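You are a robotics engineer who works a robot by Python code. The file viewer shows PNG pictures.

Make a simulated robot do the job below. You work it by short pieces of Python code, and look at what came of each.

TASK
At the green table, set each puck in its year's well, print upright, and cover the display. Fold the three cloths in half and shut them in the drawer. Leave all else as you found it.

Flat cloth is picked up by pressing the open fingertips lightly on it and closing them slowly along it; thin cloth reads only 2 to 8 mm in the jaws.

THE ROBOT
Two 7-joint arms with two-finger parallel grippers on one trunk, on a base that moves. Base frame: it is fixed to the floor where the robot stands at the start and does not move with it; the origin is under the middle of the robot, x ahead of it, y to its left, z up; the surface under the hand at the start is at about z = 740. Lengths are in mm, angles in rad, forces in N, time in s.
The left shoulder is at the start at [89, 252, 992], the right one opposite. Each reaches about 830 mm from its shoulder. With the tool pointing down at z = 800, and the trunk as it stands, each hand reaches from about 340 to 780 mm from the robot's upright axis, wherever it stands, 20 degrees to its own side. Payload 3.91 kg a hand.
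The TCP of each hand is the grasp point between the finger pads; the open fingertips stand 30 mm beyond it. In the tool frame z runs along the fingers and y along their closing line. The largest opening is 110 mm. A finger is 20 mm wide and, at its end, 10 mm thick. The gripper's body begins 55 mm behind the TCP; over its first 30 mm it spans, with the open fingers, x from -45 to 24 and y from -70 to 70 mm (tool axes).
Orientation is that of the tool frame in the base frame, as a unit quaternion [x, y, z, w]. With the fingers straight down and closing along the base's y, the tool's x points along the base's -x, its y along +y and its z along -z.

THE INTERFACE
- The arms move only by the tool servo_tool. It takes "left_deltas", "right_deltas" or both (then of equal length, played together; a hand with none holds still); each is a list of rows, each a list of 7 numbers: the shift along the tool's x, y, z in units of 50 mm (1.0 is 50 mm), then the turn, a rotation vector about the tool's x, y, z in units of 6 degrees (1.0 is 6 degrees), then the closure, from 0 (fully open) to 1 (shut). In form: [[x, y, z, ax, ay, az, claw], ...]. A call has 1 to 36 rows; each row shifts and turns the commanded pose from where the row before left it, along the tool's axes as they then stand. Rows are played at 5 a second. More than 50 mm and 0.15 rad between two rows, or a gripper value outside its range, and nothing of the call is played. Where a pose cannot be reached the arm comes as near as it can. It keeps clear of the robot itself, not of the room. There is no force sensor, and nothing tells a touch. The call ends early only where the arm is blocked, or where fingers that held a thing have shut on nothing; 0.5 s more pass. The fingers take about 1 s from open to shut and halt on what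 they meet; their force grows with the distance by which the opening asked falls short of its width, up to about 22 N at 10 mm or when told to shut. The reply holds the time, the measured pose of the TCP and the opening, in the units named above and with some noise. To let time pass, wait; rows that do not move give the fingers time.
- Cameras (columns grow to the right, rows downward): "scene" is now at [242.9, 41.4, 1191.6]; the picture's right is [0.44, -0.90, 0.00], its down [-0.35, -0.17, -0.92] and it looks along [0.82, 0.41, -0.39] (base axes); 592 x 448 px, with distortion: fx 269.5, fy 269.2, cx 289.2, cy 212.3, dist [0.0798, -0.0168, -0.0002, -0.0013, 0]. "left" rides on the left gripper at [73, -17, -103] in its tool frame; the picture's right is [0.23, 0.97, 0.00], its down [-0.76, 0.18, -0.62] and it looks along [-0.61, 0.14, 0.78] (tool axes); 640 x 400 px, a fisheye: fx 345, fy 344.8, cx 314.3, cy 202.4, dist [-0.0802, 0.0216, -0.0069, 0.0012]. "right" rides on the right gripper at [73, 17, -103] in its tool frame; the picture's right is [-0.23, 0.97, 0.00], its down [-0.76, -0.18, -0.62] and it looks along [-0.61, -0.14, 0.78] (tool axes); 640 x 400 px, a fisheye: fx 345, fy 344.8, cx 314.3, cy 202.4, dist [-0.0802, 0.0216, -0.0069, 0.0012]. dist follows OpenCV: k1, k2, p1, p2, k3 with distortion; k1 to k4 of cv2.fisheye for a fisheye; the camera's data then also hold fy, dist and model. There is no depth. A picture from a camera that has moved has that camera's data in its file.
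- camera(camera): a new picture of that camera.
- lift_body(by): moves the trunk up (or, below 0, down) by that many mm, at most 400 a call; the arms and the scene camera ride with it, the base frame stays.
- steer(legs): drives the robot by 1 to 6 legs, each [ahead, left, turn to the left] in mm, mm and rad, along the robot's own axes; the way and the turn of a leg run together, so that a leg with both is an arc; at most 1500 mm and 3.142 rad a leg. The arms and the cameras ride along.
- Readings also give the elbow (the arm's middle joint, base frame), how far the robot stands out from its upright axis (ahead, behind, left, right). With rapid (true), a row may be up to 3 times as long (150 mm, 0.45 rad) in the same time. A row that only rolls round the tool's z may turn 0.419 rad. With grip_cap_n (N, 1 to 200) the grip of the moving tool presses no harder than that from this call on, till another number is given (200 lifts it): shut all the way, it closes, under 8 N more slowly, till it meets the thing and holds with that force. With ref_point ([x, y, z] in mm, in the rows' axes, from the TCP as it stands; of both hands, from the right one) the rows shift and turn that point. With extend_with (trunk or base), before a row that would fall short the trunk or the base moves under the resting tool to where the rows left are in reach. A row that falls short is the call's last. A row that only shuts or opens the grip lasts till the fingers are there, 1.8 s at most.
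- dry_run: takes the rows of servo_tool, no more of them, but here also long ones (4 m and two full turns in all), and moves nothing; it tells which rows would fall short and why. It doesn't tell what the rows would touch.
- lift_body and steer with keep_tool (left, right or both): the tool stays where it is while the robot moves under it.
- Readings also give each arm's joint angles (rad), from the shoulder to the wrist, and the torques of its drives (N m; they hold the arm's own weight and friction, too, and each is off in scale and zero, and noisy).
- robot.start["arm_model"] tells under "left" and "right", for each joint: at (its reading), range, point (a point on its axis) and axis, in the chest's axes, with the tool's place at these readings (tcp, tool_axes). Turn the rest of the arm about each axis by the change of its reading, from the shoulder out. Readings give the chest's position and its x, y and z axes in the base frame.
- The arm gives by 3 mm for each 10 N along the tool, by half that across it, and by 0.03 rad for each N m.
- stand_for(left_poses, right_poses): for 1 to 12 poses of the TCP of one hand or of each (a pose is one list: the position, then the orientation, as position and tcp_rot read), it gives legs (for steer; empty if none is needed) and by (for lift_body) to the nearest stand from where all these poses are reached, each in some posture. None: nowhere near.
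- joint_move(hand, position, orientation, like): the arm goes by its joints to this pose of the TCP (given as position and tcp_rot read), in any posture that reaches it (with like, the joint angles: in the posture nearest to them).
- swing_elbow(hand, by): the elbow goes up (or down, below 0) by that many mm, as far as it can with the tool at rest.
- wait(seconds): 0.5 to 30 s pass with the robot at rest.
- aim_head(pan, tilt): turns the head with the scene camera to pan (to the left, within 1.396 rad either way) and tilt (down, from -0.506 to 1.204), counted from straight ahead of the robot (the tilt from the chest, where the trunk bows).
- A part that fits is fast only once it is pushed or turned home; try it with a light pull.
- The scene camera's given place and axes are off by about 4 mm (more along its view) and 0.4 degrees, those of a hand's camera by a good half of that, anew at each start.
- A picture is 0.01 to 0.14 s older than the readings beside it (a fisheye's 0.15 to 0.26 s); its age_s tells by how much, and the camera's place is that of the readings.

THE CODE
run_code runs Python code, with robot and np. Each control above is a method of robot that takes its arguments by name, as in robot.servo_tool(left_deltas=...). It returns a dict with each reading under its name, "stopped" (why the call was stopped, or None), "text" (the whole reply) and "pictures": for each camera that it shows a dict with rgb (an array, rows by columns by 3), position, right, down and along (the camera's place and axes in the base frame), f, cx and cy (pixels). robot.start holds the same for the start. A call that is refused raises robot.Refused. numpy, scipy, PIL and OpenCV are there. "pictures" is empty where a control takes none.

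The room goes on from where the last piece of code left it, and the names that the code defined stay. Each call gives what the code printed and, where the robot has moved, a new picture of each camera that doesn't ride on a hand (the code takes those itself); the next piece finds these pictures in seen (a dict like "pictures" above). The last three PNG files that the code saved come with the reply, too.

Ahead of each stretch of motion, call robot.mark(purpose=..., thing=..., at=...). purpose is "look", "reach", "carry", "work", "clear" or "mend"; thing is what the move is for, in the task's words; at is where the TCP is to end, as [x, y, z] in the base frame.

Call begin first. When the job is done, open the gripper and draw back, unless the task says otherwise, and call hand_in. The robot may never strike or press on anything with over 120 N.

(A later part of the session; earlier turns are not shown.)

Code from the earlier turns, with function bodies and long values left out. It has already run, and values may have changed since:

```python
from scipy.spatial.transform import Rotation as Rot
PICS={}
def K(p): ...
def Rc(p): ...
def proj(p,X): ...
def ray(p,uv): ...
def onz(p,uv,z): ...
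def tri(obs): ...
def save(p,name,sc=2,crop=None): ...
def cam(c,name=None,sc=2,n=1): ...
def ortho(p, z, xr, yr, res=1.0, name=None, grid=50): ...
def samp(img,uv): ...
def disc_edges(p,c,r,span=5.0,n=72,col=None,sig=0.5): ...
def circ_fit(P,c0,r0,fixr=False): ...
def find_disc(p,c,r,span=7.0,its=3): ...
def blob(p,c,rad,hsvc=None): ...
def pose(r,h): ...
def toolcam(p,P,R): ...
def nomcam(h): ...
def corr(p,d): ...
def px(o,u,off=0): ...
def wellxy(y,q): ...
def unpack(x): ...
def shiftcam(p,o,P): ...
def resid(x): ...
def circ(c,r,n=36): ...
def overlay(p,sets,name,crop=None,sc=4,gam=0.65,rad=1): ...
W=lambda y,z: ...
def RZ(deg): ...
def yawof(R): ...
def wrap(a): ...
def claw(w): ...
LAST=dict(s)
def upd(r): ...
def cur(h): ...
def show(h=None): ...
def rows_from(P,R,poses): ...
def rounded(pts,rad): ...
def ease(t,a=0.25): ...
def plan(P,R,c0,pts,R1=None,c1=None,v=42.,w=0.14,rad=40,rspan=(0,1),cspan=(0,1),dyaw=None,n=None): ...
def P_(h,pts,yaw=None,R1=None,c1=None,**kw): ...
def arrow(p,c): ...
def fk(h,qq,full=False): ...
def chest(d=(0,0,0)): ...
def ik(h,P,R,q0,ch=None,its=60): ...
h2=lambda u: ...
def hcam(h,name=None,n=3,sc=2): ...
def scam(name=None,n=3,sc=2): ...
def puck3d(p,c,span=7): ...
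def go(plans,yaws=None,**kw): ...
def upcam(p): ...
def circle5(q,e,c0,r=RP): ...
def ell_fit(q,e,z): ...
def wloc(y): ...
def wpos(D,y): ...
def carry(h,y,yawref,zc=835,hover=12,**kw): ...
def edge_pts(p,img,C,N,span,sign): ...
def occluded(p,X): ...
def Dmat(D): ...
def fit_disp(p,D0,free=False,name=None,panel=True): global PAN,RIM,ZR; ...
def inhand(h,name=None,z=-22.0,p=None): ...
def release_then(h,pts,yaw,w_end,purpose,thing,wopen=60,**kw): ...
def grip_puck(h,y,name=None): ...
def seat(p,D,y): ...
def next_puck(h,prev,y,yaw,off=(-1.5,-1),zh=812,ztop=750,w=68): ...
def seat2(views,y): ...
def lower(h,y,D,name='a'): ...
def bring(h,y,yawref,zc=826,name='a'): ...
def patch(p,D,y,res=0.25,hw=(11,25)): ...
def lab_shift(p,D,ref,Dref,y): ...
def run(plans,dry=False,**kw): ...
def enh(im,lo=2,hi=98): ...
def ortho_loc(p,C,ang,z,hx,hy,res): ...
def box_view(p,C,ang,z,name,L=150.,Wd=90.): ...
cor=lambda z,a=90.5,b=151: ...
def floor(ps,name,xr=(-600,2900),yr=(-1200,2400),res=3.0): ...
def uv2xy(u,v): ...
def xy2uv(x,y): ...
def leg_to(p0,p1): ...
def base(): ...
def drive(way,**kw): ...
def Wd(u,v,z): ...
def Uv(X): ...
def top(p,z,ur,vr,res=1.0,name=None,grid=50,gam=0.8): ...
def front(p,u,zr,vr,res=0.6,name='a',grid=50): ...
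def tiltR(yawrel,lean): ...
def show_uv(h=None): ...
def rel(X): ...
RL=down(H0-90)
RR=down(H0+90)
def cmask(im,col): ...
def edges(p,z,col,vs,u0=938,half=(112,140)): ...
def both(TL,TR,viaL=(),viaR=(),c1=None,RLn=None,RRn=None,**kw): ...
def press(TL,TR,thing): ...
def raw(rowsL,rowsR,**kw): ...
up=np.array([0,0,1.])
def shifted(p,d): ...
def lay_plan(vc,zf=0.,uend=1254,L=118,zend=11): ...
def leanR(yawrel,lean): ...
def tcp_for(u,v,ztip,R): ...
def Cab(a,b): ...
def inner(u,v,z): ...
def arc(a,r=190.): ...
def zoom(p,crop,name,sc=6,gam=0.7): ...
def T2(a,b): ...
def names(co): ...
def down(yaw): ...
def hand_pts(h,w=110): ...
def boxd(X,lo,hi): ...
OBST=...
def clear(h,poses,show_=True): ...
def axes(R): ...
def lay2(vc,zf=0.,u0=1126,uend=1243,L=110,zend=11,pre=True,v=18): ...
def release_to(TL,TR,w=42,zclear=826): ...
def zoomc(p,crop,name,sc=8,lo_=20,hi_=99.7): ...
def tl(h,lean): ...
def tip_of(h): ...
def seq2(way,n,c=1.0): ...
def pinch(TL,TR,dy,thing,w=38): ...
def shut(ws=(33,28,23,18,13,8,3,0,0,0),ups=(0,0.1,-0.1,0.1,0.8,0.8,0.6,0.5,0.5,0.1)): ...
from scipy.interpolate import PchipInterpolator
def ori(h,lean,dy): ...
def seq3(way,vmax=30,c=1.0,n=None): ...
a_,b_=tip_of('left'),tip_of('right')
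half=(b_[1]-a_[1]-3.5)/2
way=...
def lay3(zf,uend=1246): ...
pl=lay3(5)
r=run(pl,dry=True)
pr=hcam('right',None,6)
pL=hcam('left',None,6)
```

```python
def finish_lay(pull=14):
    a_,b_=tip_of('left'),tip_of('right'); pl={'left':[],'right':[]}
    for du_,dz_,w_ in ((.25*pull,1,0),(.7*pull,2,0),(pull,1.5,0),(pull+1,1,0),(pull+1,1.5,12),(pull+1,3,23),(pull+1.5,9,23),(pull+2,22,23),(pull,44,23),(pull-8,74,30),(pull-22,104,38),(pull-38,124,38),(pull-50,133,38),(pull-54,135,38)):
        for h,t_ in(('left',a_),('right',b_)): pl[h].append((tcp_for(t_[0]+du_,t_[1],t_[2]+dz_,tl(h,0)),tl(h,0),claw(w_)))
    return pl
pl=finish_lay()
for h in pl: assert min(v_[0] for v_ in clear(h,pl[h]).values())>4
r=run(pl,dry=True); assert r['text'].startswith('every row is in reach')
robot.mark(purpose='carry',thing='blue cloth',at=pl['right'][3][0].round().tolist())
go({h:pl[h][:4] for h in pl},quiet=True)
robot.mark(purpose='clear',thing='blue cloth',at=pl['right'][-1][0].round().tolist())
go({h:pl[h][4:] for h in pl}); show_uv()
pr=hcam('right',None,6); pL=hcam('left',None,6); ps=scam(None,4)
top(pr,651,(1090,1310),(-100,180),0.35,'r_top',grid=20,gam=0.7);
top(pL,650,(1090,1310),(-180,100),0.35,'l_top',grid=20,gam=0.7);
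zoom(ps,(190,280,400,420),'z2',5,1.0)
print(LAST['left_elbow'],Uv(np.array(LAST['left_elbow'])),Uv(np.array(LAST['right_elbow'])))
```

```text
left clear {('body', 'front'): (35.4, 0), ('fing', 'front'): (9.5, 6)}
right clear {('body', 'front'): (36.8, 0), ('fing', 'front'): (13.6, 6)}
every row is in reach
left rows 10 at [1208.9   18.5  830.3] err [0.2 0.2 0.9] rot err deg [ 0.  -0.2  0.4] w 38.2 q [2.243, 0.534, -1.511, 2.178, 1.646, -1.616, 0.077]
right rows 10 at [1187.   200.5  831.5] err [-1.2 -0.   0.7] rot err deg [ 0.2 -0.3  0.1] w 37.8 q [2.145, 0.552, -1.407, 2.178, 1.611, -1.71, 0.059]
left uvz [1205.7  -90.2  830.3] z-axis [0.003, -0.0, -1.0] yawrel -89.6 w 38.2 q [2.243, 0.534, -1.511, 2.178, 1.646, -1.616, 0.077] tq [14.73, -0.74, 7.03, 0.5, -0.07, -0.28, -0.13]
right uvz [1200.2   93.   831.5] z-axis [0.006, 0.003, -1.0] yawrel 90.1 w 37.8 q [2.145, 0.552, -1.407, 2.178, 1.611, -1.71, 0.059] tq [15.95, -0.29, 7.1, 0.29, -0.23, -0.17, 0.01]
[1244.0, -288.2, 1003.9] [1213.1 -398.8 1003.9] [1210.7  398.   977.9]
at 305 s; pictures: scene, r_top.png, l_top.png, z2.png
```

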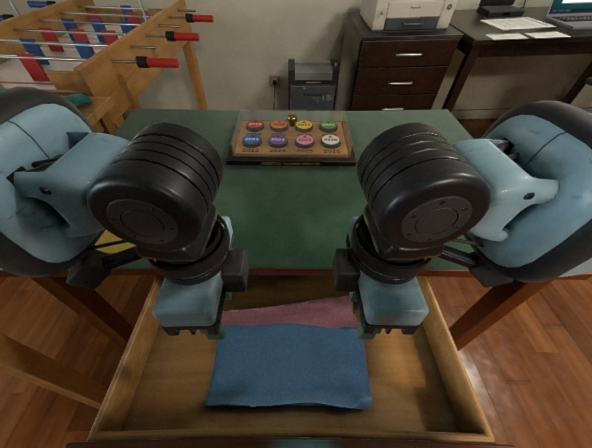

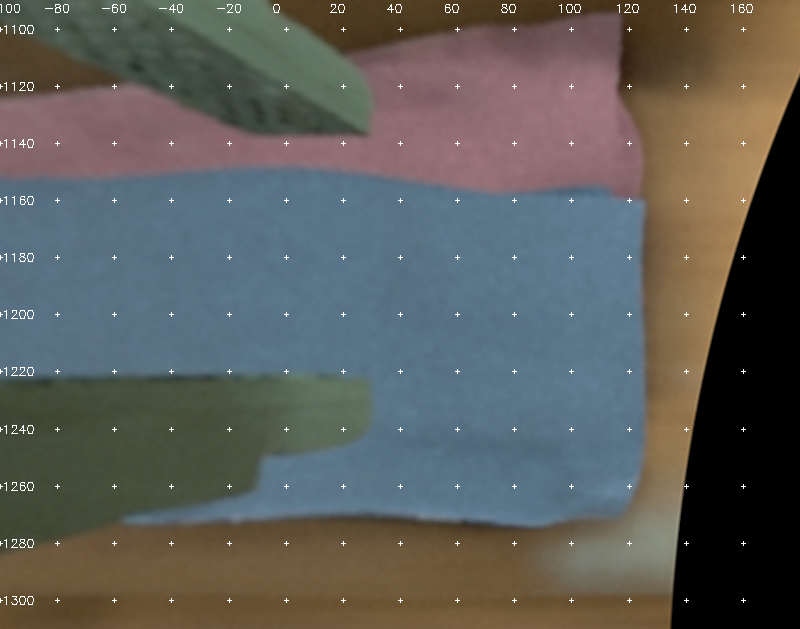

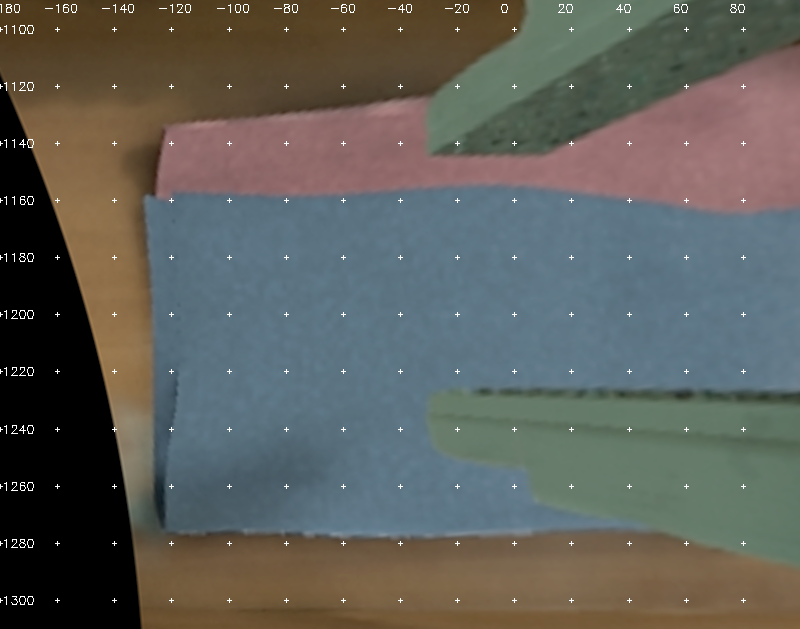

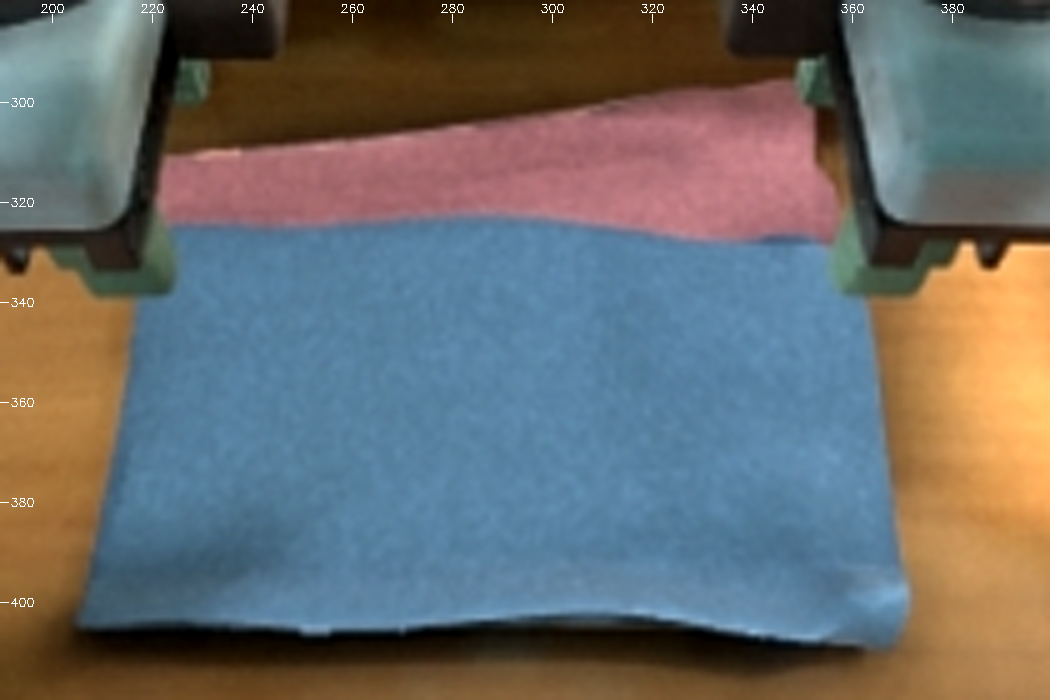

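```python
def pq(P,R): return [*map(float,P),*map(float,Rot.from_matrix(R).as_quat())]
Lp=[pq(Wd(937,-408,764),RL),pq(Wd(950,-405,900),RL),pq(Wd(1160,-90,816),tl('left',20)),pq(Wd(1260,-90,700),RL)]
Rp=[pq(Wd(933,-222,767),RR),pq(Wd(950,-222,900),RR),pq(Wd(1156,93,816),tl('right',20)),pq(Wd(1256,93,700),RR)]
r=robot.stand_for(left_poses=Lp,right_poses=Rp); print(r['text'])
r=robot.stand_for(left_poses=Lp[:2],right_poses=Rp[:2]); print(r['text'])
print(xy2uv(*base()[:2]),LAST['stands out'])
# what the arms reach from here, shifted as if the base stood at v=-160 / -200
for vb in(-150,-190,-230):
    pl=both(Wd(937,-408-vb,770),Wd(933,-222-vb,770),[Wd(1000,-380-vb,830)],[Wd(1000,-200-vb,830)],v=45)
    print(vb,'pinch',end=' '); run(pl,dry=True)
    pl=both(Wd(1260,-90-vb,700),Wd(1256,93-vb,700),[Wd(1160,-90-vb,816)],[Wd(1156,93-vb,816)],v=45)
    print(vb,'lay',end=' '); run(pl,dry=True)
```

```text
legs: None
by: None
legs: [[150.0, 225.0, 0.0]]
by: 0.0
[1599.8    2.7] [460.0, 320.0, 460.0, 460.0]
-150 pinch right hand would fall short: row 8, 9, 10 (row 8: the arm would meet the robot's body; short by 4.0 mm and 0.0 rad; no clear posture reaches the last pose from here; it does with the base 100.0 mm ahead and 0.0 to the left; it does with the tool turned by [-0.052, 0.524, 0.0] rad about the base axes; with extend_with the robot looks for a place from which the rows are in reach)
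-150 lay every row is in reach
-190 pinch right hand would fall short: row 10 (row 10: the arm would meet the robot's body; short by 6.0 mm and 0.0 rad; the last pose is in reach with the trunk moved by -50.0 mm; with extend_with the robot looks for a place from which the rows are in reach)
-190 lay every row is in reach
-230 pinch every row is in reach
-230 lay every row is in reach
at 305 s; pictures: scene
```

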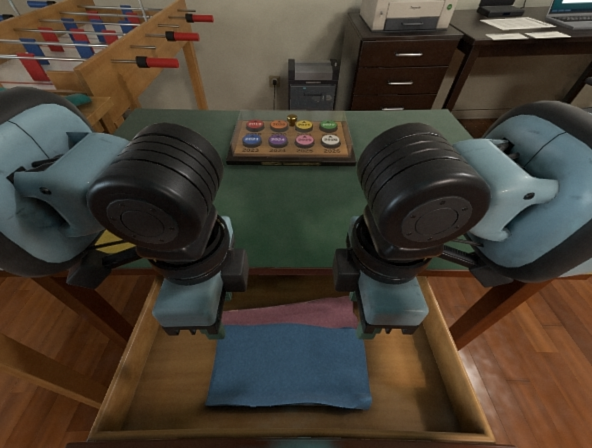

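```python
vb=-243
a_,b_=tip_of('left'),tip_of('right')
W_=[(*a_,*b_,0,0),(1140,-90-vb,790,1136,93-vb,790,20,0)]+[(u_,-90-vb,z_+10,u_-4,93-vb,z_+10,ln_,0) for u_,z_,ln_ in((1143,760,20),(1160,740,19),(1210,707,13),(1240,676,5),(1258,656,0))]
run(seq3(W_,40),dry=True)
run(both(Wd(937,-408-vb,762),Wd(933,-220-vb,765),[Wd(950,-408-vb,830)],[Wd(950,-220-vb,830)],v=45),dry=True)
print(list(PICS.keys()))
pr=hcam('right','r_m',3); ps=scam('s_m',3)
```

```text
every row is in reach
every row is in reach
['L0', 'R0', 'S0', 'S1', 'S2', 'S3', 'S4', 'S5', 'right', 'left', 'a', 'b', 'R21', 'S6', 'L26', 'H2019', 'L19', 'H2020', 'H2023', 'L23', 'H2025', 'L25', 'H2024', 'S7', 'L24', 'H2022', 'R22', 'S8', 'HC', 'HC2', 'HC3', 'S9', 'HC4', 'S10', 'S11', 'S12', 'S13', 'S14', 'S15', 'HD', 'S16', 'S17', 'HD2', 'PL', 'PR', 'S18', 'HL', 'HR', 'S19', 'S20', 'M1', 'M2', 'M3', 'l_a', 'r_a', 's_a', 'r_b', 's_b', 'r_c', 's_c', 'r_d', 's_e', 's_f', 'r_g', 'r_h', 'r_i', 's_i', 'l_k', 'r_m', 'l_m', 's_m']
at 305 s; pictures: scene, r_m.png, s_m.png
```

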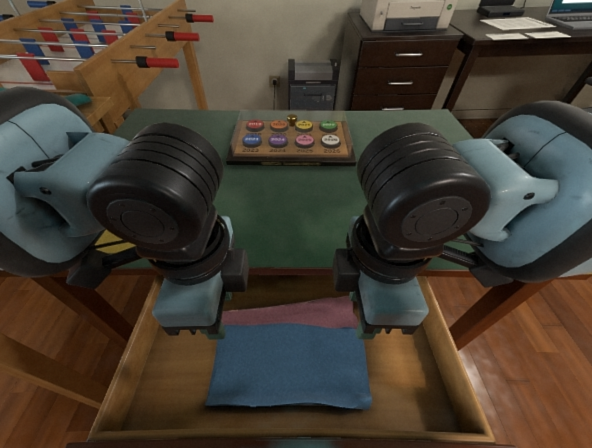

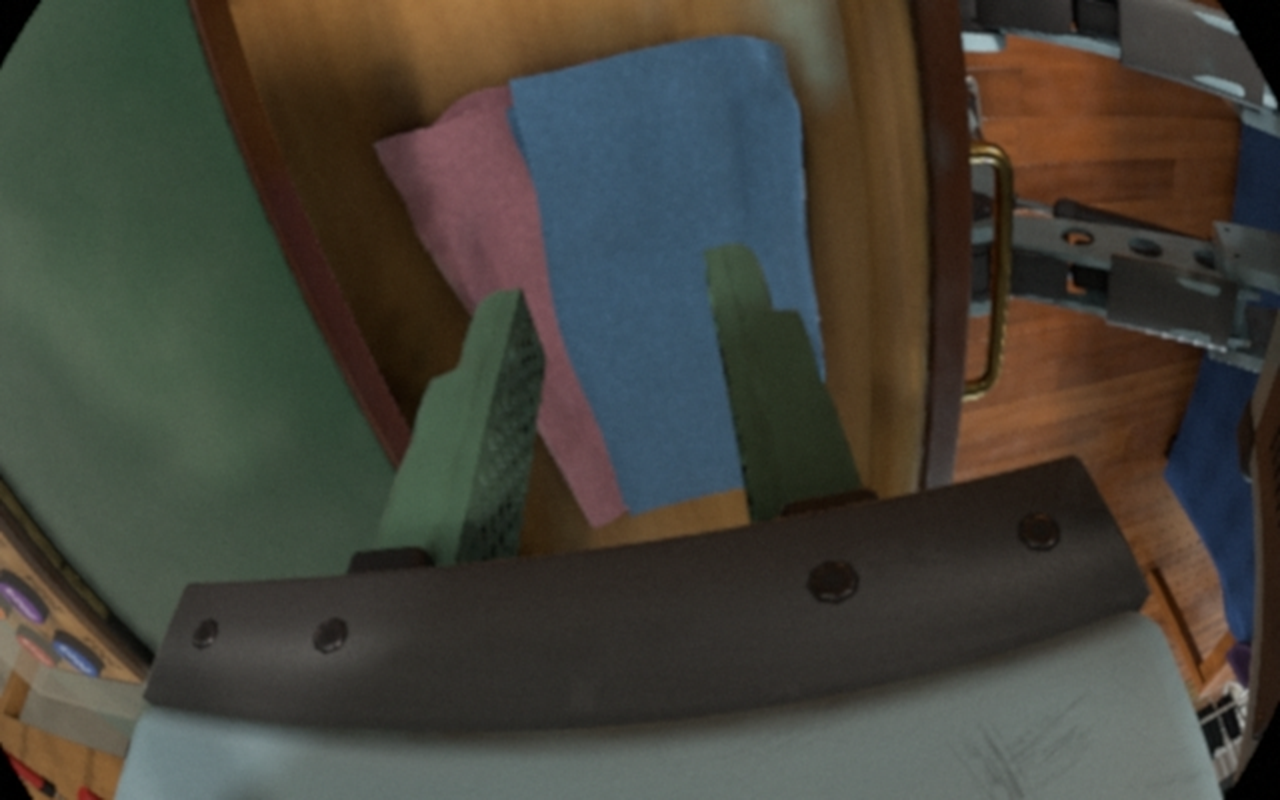

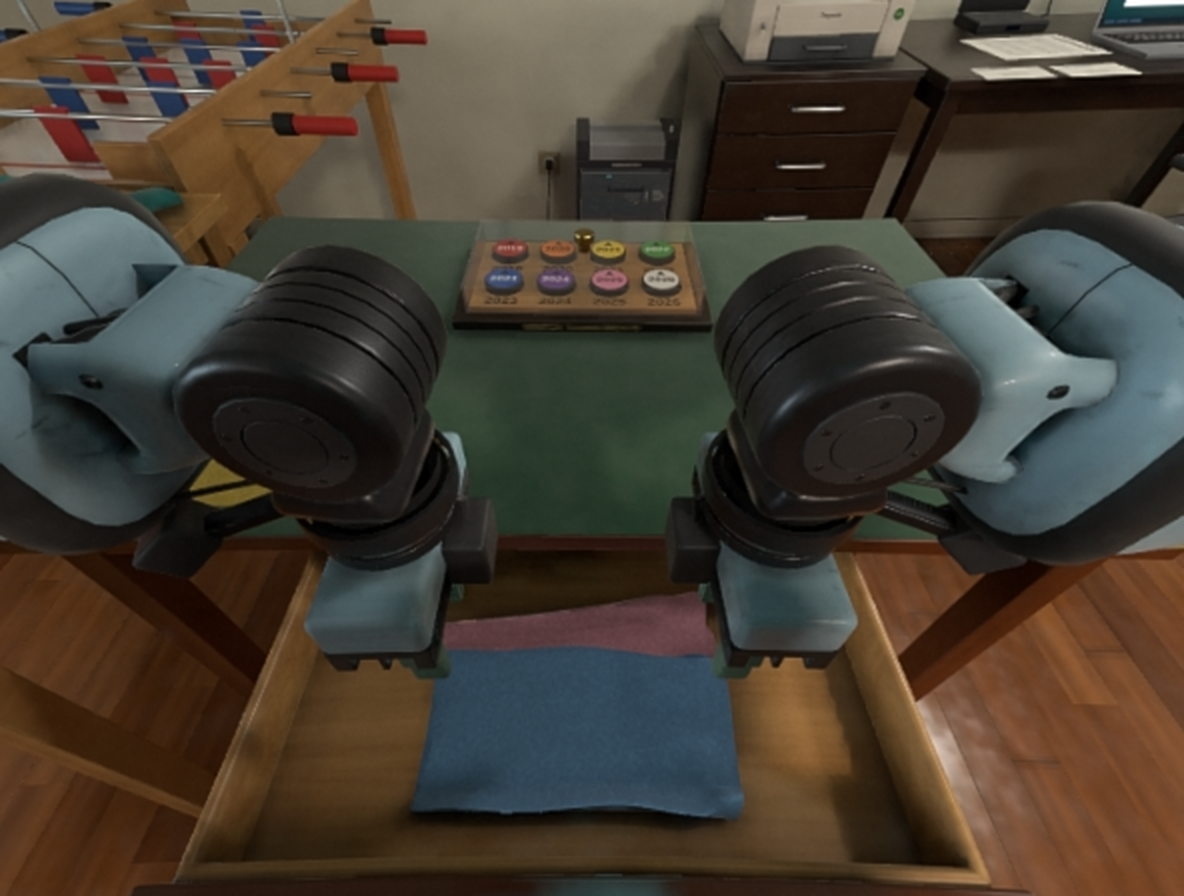

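```python
robot.mark(purpose='reach',thing='yellow cloth',at=Wd(933,-222,770).round().tolist())
r=drive([(1598,-241,-180)]); show_uv()
assert not r['stopped']
TL_=Wd(938,-408,820); TR_=Wd(932,-222,822)
pl=both(TL_,TR_,v=42); pl={h:[(p_,R_,claw(38)) for p_,R_,c_ in pl[h]] for h in pl}
OBST['wood']=((300,-1300,700),(1200,-525,792))
for h in pl: assert min(v_[0] for v_ in clear(h,pl[h]).values())>15
r=run(pl,dry=True); assert r['text'].startswith('every row is in reach')
go(pl); show_uv()
pr=hcam('right',None,6); pL=hcam('left',None,6)
top(pr,737,(780,1100),(-380,-120),0.4,'r_top',grid=20,gam=0.8);
top(pL,734,(780,1100),(-510,-250),0.4,'l_top',grid=20,gam=0.8);
print('left',edges(pL,734,None,[-434,-422,-410,-400],u0=937)); print('right',edges(pr,737,None,[-235,-222,-212,-200],u0=932))
```

```text
legs [[3.35, 243.71, -0.01]] now u,v [1596.5 -241.9] heading to room -180.1 took 2.8 stopped None out [460.0, 320.0, 460.0, 470.0]
left uvz [1201.3 -330.9  830.2] z-axis [0.003, -0.0, -1.0] yawrel -90.5 w 38.2 q [2.241, 0.534, -1.511, 2.18, 1.644, -1.616, 0.077] tq [15.3, -0.45, 7.85, -0.48, 0.05, -0.15, 0.03]
right uvz [1198.8 -147.4  831. ] z-axis [0.004, 0.001, -1.0] yawrel 89.5 w 37.8 q [2.145, 0.552, -1.408, 2.18, 1.609, -1.709, 0.061] tq [15.78, 0.48, 7.35, 0.2, -0.16, -0.14, -0.06]
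left clear {('fing', 'table'): (48.0, 8)}
right clear {('fing', 'table'): (50.0, 8)}
every row is in reach
left rows 9 at [ 971.5 -322.3  820. ] err [ 0.6 -0.3  0. ] rot err deg [-0.2 -0.2  0. ] w 38.2 q [2.213, 0.379, -1.529, 1.103, 1.559, -1.618, -0.838]
right rows 9 at [ 947.7 -137.9  821.8] err [-0.5 -0.6 -0.2] rot err deg [ 0.2  0.1 -0.1] w 37.8 q [2.196, -0.056, -1.45, 0.686, 1.47, -1.641, -0.838]
left uvz [ 938.6 -408.3  820. ] z-axis [0.003, -0.003, -1.0] yawrel -90.0 w 38.2 q [2.213, 0.379, -1.529, 1.103, 1.559, -1.618, -0.838] tq [20.99, 0.42, 7.7, 0.76, 0.07, -0.17, 0.04]
right uvz [ 931.5 -222.5  821.8] z-axis [-0.001, 0.004, -1.0] yawrel 89.9 w 37.8 q [2.196, -0.056, -1.45, 0.686, 1.47, -1.641, -0.838] tq [23.18, 0.61, 4.66, 1.15, -0.24, -0.1, 0.01]
left [[ 816.4 1069.4]
 [ 816.4 1067. ]
 [ 816.1 1064.8]
 [ 815.7 1063.4]]
right [[ 805.6 1055.5]
 [ 805.4 1056. ]
 [ 805.  1057. ]
 [ 804.6 1058.4]]
at 310 s; pictures: scene, r_top.png, l_top.png
```

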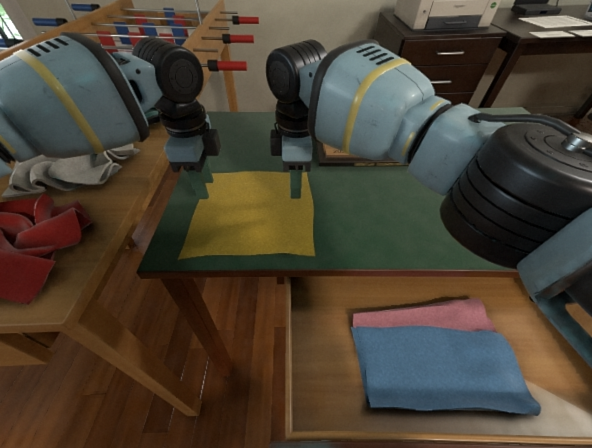

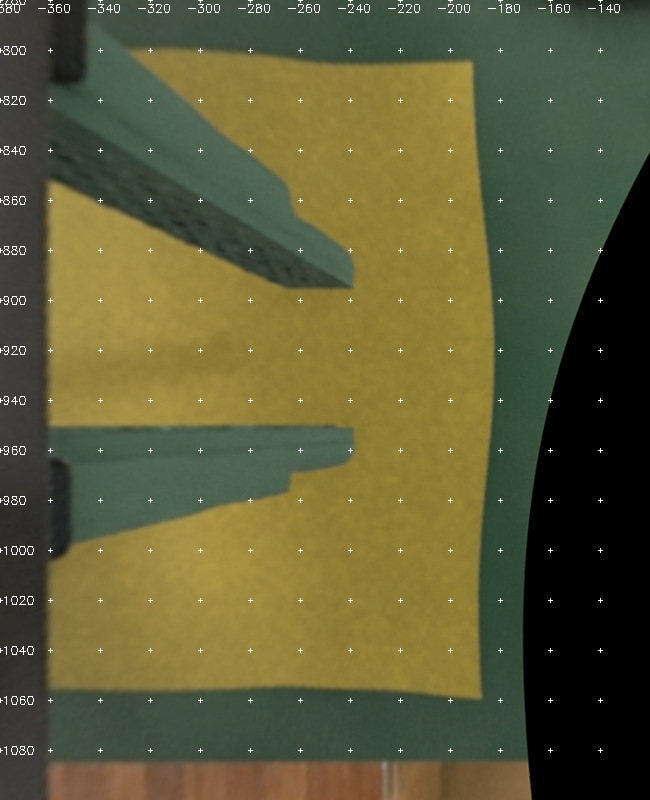

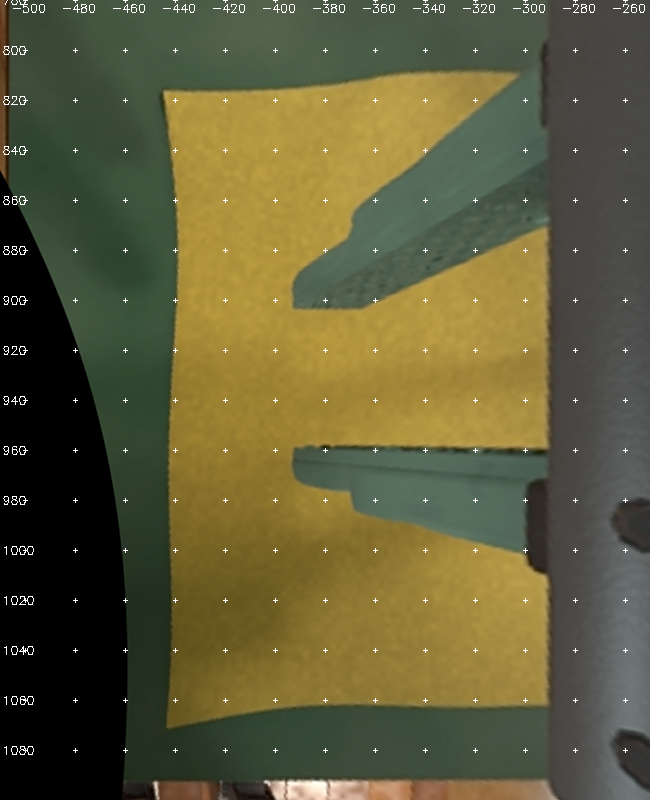

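```python
TL_,TR_=Wd(941.5,-407,764),Wd(931.3,-219,766.8)
r=run(both(TL_,TR_,v=20),dry=True); assert r['text'].startswith('every row is in reach')
pinch(TL_,TR_,0.6,'yellow cloth')
eL=cur('left')[0][2]-764; eR=cur('right')[0][2]-766.8; print('press',eL,eR)
if 2.8<eL<6.5 and 2.8<eR<6.5:
    robot.mark(purpose='work',thing='yellow cloth',at=cur('right')[0].round().tolist())
    shut()
    pr=hcam('right',None,5); pL=hcam('left',None,5)
    zoom(pr,(180,20,440,230),'z1',4,1.0); zoom(pL,(190,20,450,230),'z2',4,1.0)
    print('left',edges(pL,734,None,[-430,-420],u0=942,half=(92,130))); print('right',edges(pr,737,None,[-212,-200],u0=932,half=(92,130)))
```

```text
every row is in reach
left {}
right {}
left rows 7 at [ 973.6 -320.4  767.8] err [-0.7  0.3  3.9] rot err deg [ 0.2  0.  -0.2] w 37.8 q [2.122, 0.38, -1.536, 1.11, 1.506, -1.541, -0.827]
right rows 7 at [ 947.5 -134.1  771.1] err [0.3 0.3 4.4] rot err deg [-0.3  0.4 -0.1] w 37.8 q [2.108, -0.04, -1.459, 0.703, 1.421, -1.566, -0.848]
left uvz [ 940.9 -406.6  767.8] z-axis [0.0, 0.003, -1.0] yawrel -89.6 w 37.8 q [2.122, 0.38, -1.536, 1.11, 1.506, -1.541, -0.827] tq [17.33, -0.76, 5.27, 0.99, 0.08, -0.2, -0.08]
right uvz [ 931.6 -218.7  771.1] z-axis [-0.007, -0.004, -1.0] yawrel 90.5 w 37.8 q [2.108, -0.04, -1.459, 0.703, 1.421, -1.566, -0.848] tq [18.88, -0.88, 3.62, 0.9, 0.07, -0.23, -0.04]
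press 3.7999999999999545 4.300000000000068
left uvz [ 941.  -406.2  768.2] z-axis [-0.003, 0.0, -1.0] yawrel -89.3 w 2.0 q [2.147, 0.384, -1.569, 1.122, 1.529, -1.527, -0.813] tq [19.99, -1.04, 7.38, 0.42, 0.13, -0.17, -0.05]
right uvz [ 931.9 -219.2  771.1] z-axis [-0.001, -0.001, -1.0] yawrel 90.4 w 2.0 q [2.114, -0.04, -1.456, 0.707, 1.422, -1.576, -0.845] tq [21.59, -0.38, 4.77, 1.23, -0.11, -0.18, -0.04]
took 3.6000000000000227
left [[ 834.2 1050.7]
 [ 834.1 1048.7]]
right [[ 822.4 1038.9]
 [ 822.  1040.1]]
at 315 s; pictures: scene, z1.png, z2.png
```

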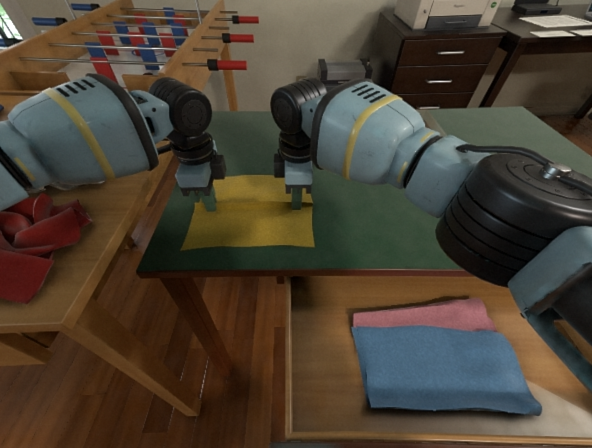

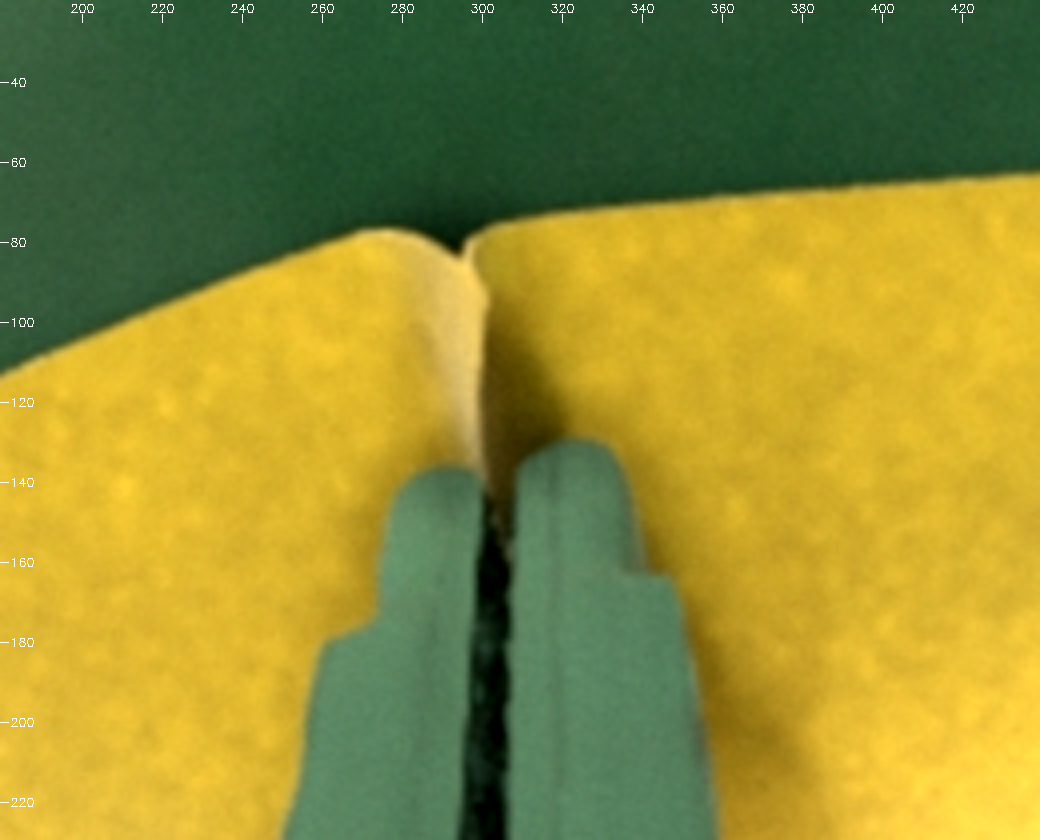

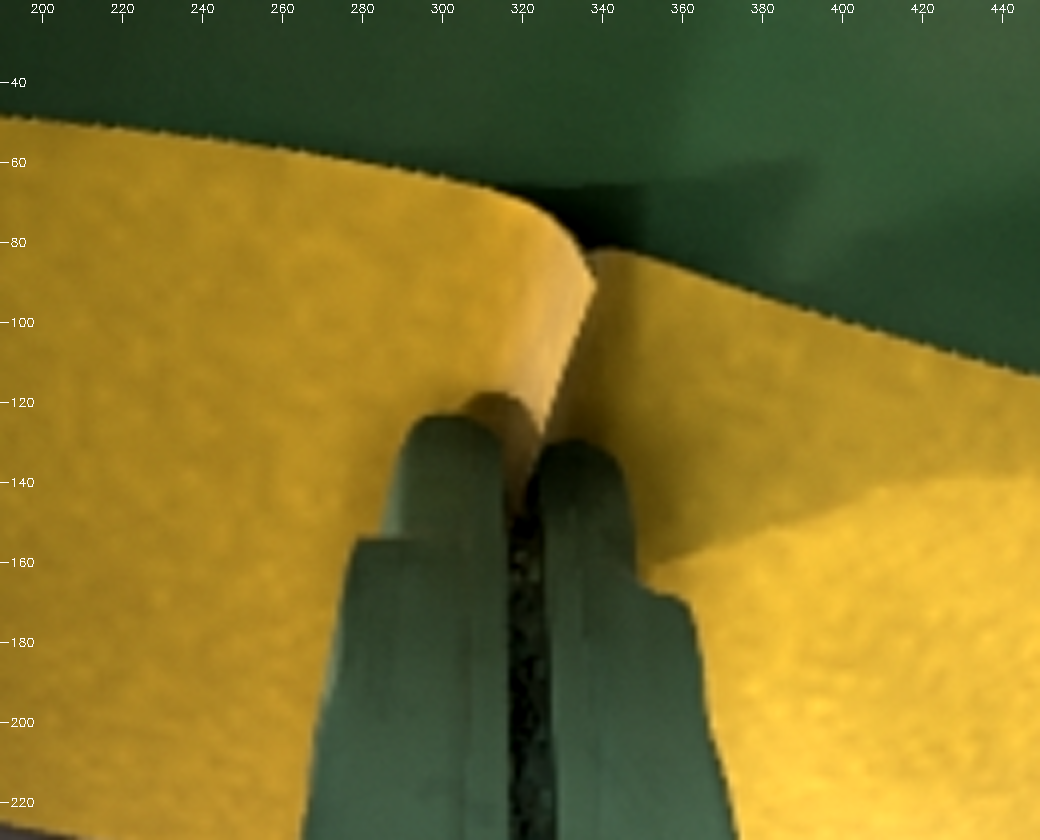

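```python
a_,b_=tip_of('left'),tip_of('right'); print(a_,b_)
D=b_[1]-a_[1]-4.5; o=b_[0]-a_[0]
def row(u_,vl,z_,o_,dz_,ln_,dy_): return (u_,vl,z_,u_+o_,vl+D,z_+dz_,ln_,dy_)
way=[(*a_,*b_,0,0.6),(a_[0],a_[1]+1.7,750,b_[0],b_[1]-1.7,753,0,0.6),row(a_[0]+10,a_[1]+4,820,o,3,0,0.6),row(985,a_[1]+40,864,o+1,2.5,2,0.5),row(1070,-250,872,o+3,2,8,0.3),row(1138,-120,852,-5,1,15,0),row(1153,-D/2-1,815,-4.5,1,18,0),row(1154,-D/2,790,-4.5,1,20,0)]
pl=seq3(way,36)
for h in pl: clear(h,pl[h])
print([Uv(q_[0]+34*q_[1][:,2]).round().tolist() for q_ in pl['left']])
r=run(pl,dry=True); assert r['text'].startswith('every row is in reach')
robot.mark(purpose='carry',thing='yellow cloth',at=pl['right'][-1][0].round().tolist())
go(pl); show_uv()
pr=hcam('right','r_m',3); pL=hcam('left','l_m',3)
```

```text
[ 940.9 -406.2  734.2] [ 931.8 -219.3  737.1]
left clear {('fing', 'table'): (-1.0, 0)}
right clear {('fing', 'table'): (2.0, 0)}
[[941.0, -406.0, 737.0], [941.0, -405.0, 746.0], [941.0, -404.0, 760.0], [943.0, -404.0, 781.0], [948.0, -403.0, 807.0], [956.0, -398.0, 833.0], [974.0, -379.0, 857.0], [992.0, -358.0, 865.0], [1010.0, -335.0, 868.0], [1030.0, -309.0, 870.0], [1049.0, -282.0, 871.0], [1067.0, -255.0, 872.0], [1083.0, -228.0, 871.0], [1099.0, -198.0, 869.0], [1113.0, -169.0, 865.0], [1127.0, -141.0, 859.0], [1139.0, -118.0, 851.0], [1149.0, -100.0, 834.0], [1153.0, -92.0, 816.0], [1154.0, -91.0, 802.0], [1154.0, -91.0, 793.0], [1154.0, -91.0, 790.0]]
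every row is in reach
left rows 22 at [1169.6   13.   821.6] err [ 0.5 -0.9 -0.3] rot err deg [ 0.2 -0.2  0. ] w 2.0 q [2.304, -0.208, -1.627, 1.592, 1.33, -1.573, 0.243]
right rows 22 at [1146.6  196.5  822.4] err [-1.6  1.3 -0.5] rot err deg [ 0.1 -0.4  0.3] w 2.0 q [2.012, 1.384, -1.328, 2.361, 1.304, -1.438, -0.602]
left uvz [1166.   -92.2  821.6] z-axis [-0.339, 0.003, -0.941] yawrel -90.0 w 2.0 q [2.304, -0.208, -1.627, 1.592, 1.33, -1.573, 0.243] tq [14.73, 1.18, 7.99, -1.11, -0.13, -0.28, 0.08]
right uvz [1159.6   92.6  822.4] z-axis [-0.336, -0.001, -0.942] yawrel 90.3 w 2.0 q [2.012, 1.384, -1.328, 2.361, 1.304, -1.438, -0.602] tq [9.76, 2.31, 6.78, 0.04, -0.57, 0.07, -0.01]
at 320 s; pictures: scene, r_m.png, l_m.png
```

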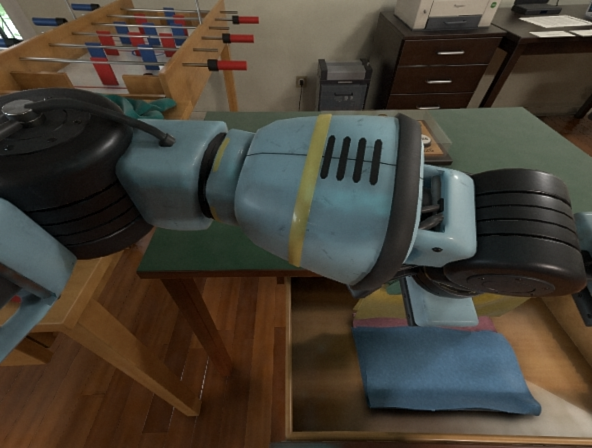

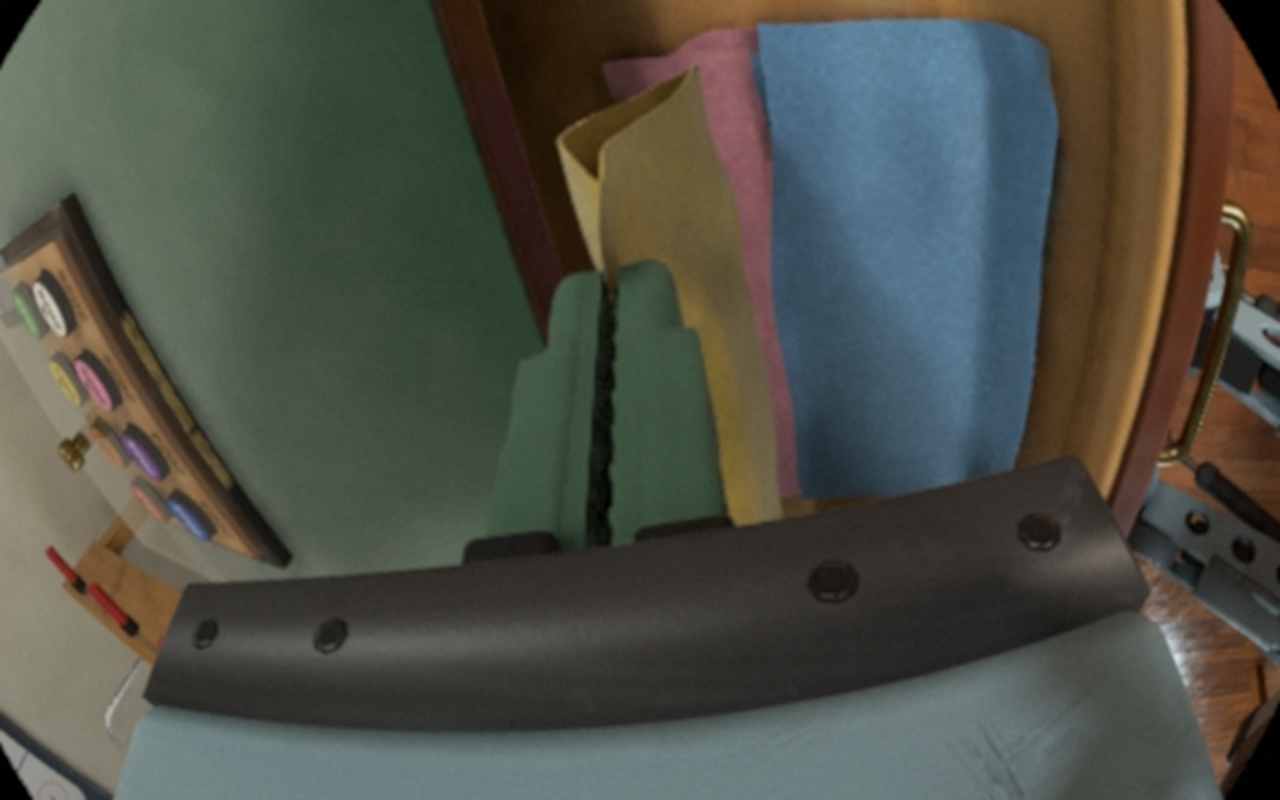

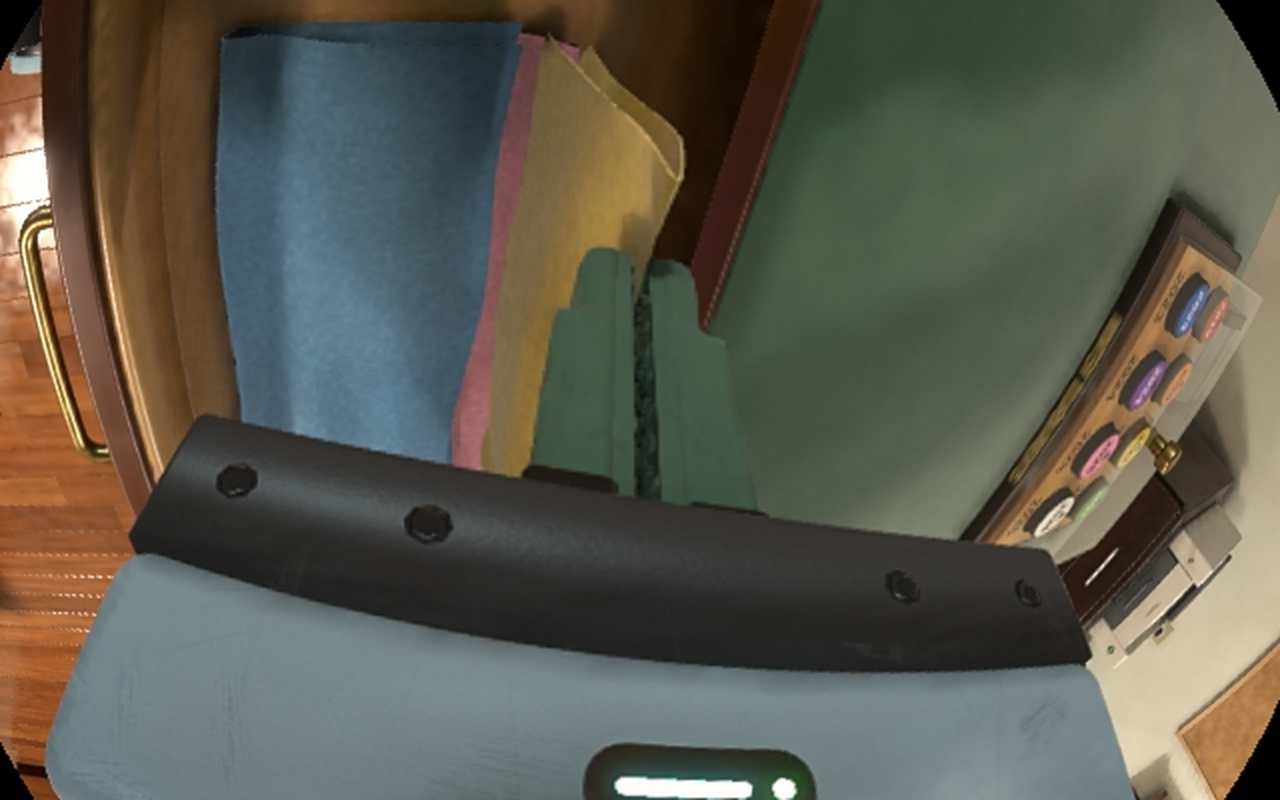

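```python
a_,b_=tip_of('left'),tip_of('right'); print(a_,b_)
vl,vr=a_[1]+0.5,b_[1]-1.2
W_=[(*a_,*b_,20,0)]+[(u_,vl,z_,u_-5,vr,z_+0.7,ln_,0) for u_,z_,ln_ in((1157,768,20),(1172,748,19),(1207,717,13),(1240,689,5),(1262,672,0))]
pl=seq3(W_,18)
for h in pl: clear(h,pl[h])
r=run(pl,dry=True); assert r['text'].startswith('every row is in reach')
robot.mark(purpose='carry',thing='yellow cloth',at=pl['right'][-1][0].round().tolist())
go(pl); show_uv()
pr=hcam('right',None,6); pL=hcam('left',None,6)
top(pr,655,(1090,1310),(-20,180),0.3,'r_top',grid=20,gam=0.7);
top(pL,654,(1090,1310),(-180,20),0.3,'l_top',grid=20,gam=0.7);
zoom(pr,(80,50,430,290),'z1',3,1.0)
```

```text
[1154.5  -92.1  789.6] [1148.2   92.6  790.4]
left clear {('fing', 'front'): (20.0, 12), ('body', 'front'): (46.0, 12)}
right clear {('fing', 'front'): (25.1, 12), ('body', 'front'): (46.7, 12)}
every row is in reach
left rows 13 at [1264.9   21.8  705.7] err [-0.2 -0.4 -0.3] rot err deg [-0.1  0.2  0.1] w 2.0 q [2.032, -0.23, -1.723, 1.627, 1.393, -1.473, 0.316]
right rows 13 at [1243.2  202.9  705.9] err [-0.5 -1.1 -0.8] rot err deg [-0.3  0.1 -0.2] w 2.0 q [1.838, 1.424, -1.56, 2.417, 1.269, -1.374, -0.553]
left uvz [1261.7  -92.   705.7] z-axis [-0.004, -0.001, -1.0] yawrel -89.9 w 2.0 q [2.032, -0.23, -1.723, 1.627, 1.393, -1.473, 0.316] tq [13.88, -2.27, 8.64, 1.25, 0.1, -0.23, -0.18]
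right uvz [1256.4   90.3  705.9] z-axis [-0.003, -0.006, -1.0] yawrel 89.8 w 2.0 q [1.838, 1.424, -1.56, 2.417, 1.269, -1.374, -0.553] tq [8.83, 3.67, 6.04, 2.2, -0.15, -0.2, -0.01]
at 324 s; pictures: scene, r_top.png, l_top.png, z1.png
```

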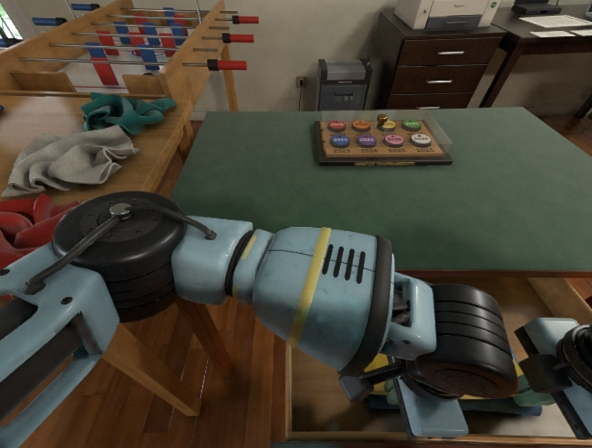

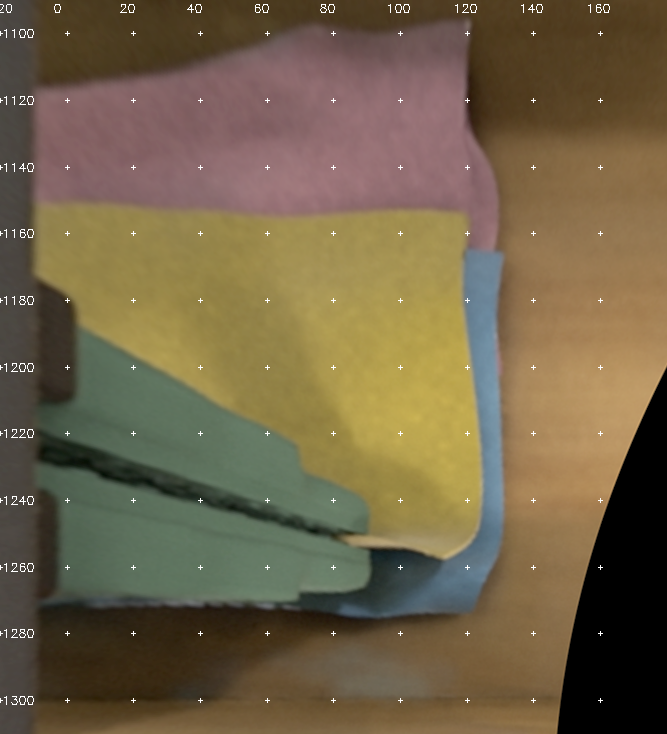

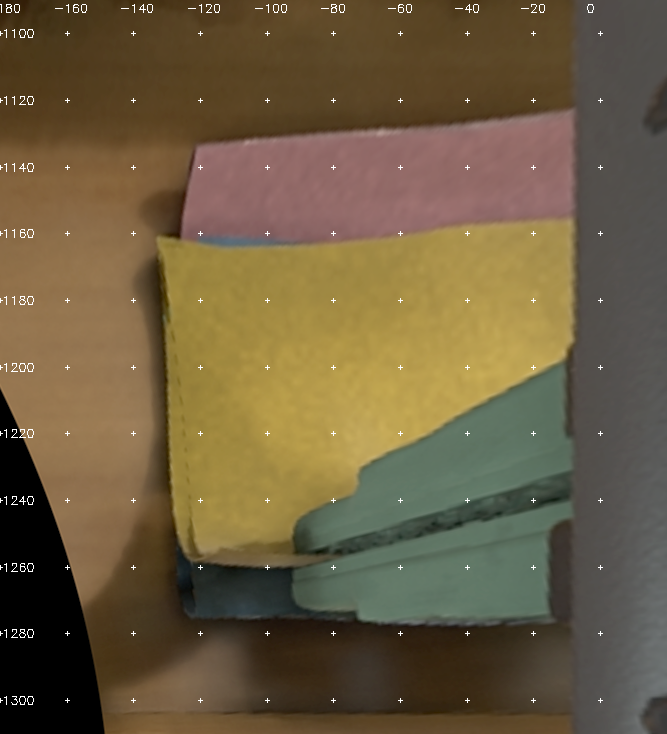

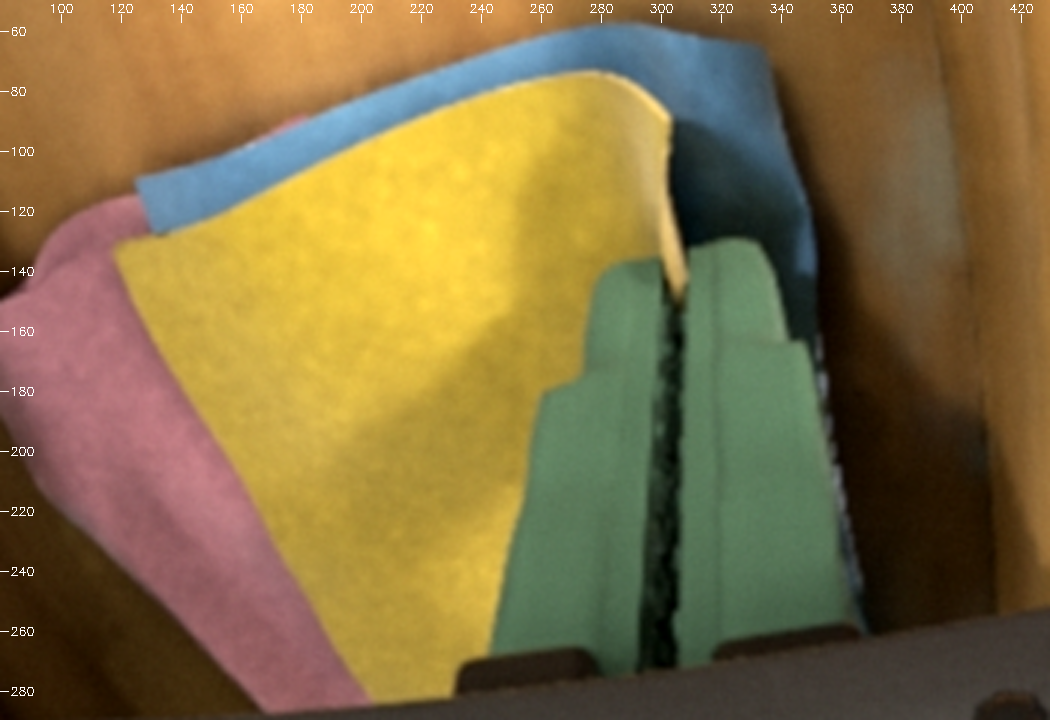

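```python
pl={}
for h,end in(('left',Wd(1215,-335,835)),('right',Wd(1222,25,805))):
    t_=tip_of(h); R_=tl(h,0)
    s1=[(tcp_for(t_[0]+du_,t_[1],t_[2]+dz_,R_),R_,claw(w_)) for du_,dz_,w_ in((0.5,0.5,11),(1,2,21),(1.5,8,21),(2,20,21))]
    pl[h]=(s1,[s1[-1][0]+(62 if h=='left' else 55)*up,end],R_)
f_=lambda h,n=None: plan(pl[h][0][-1][0],pl[h][2],claw(21),pl[h][1],pl[h][2],claw(21),v=42,rad=45,n=n)
n_=max(len(f_(h)) for h in pl)
pl={h:pl[h][0]+[(p_,R_,claw(21 if i_<3 else 32)) for i_,(p_,R_,c_) in enumerate(f_(h,n_))] for h in pl}
for h in pl: assert min(v_[0] for v_ in clear(h,pl[h]).values())>4
r=run(pl,dry=True); assert r['text'].startswith('every row is in reach')
robot.mark(purpose='clear',thing='yellow cloth',at=pl['right'][-1][0].round().tolist())
go(pl); show_uv()
pr=hcam('right','r_m',4); ps=scam('s_m',4)
top(pr,657,(1090,1310),(-150,150),0.35,'r_top',grid=20,gam=0.7);
```

```text
left clear {('body', 'front'): (46.2, 0), ('fing', 'front'): (9.3, 1)}
right clear {('body', 'front'): (46.4, 0), ('fing', 'front'): (14.5, 1)}
every row is in reach
left rows 14 at [1239.2 -224.6  834.4] err [-1.  -0.2 -0.6] rot err deg [-0.   0.2 -0.4] w 32.0 q [2.208, 0.543, -1.466, 2.229, 1.639, -1.653, 0.117]
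right rows 14 at [1215.   134.3  805.4] err [ 0.2 -0.4  0.4] rot err deg [-0.1  0.1 -0.1] w 32.0 q [2.044, 1.169, -1.382, 2.4, 1.559, -1.642, -0.353]
left uvz [1214.  -335.1  834.4] z-axis [-0.003, 0.0, -1.0] yawrel -90.4 w 32.0 q [2.208, 0.543, -1.466, 2.229, 1.639, -1.653, 0.117] tq [14.68, -1.01, 7.9, -0.38, 0.04, -0.29, 0.0]
right uvz [1222.2   24.6  805.4] z-axis [-0.001, -0.001, -1.0] yawrel 89.9 w 32.0 q [2.044, 1.169, -1.382, 2.4, 1.559, -1.642, -0.353] tq [11.9, 1.95, 6.76, 0.38, -0.08, -0.23, -0.07]
at 327 s; pictures: scene, r_m.png, s_m.png, r_top.png
```

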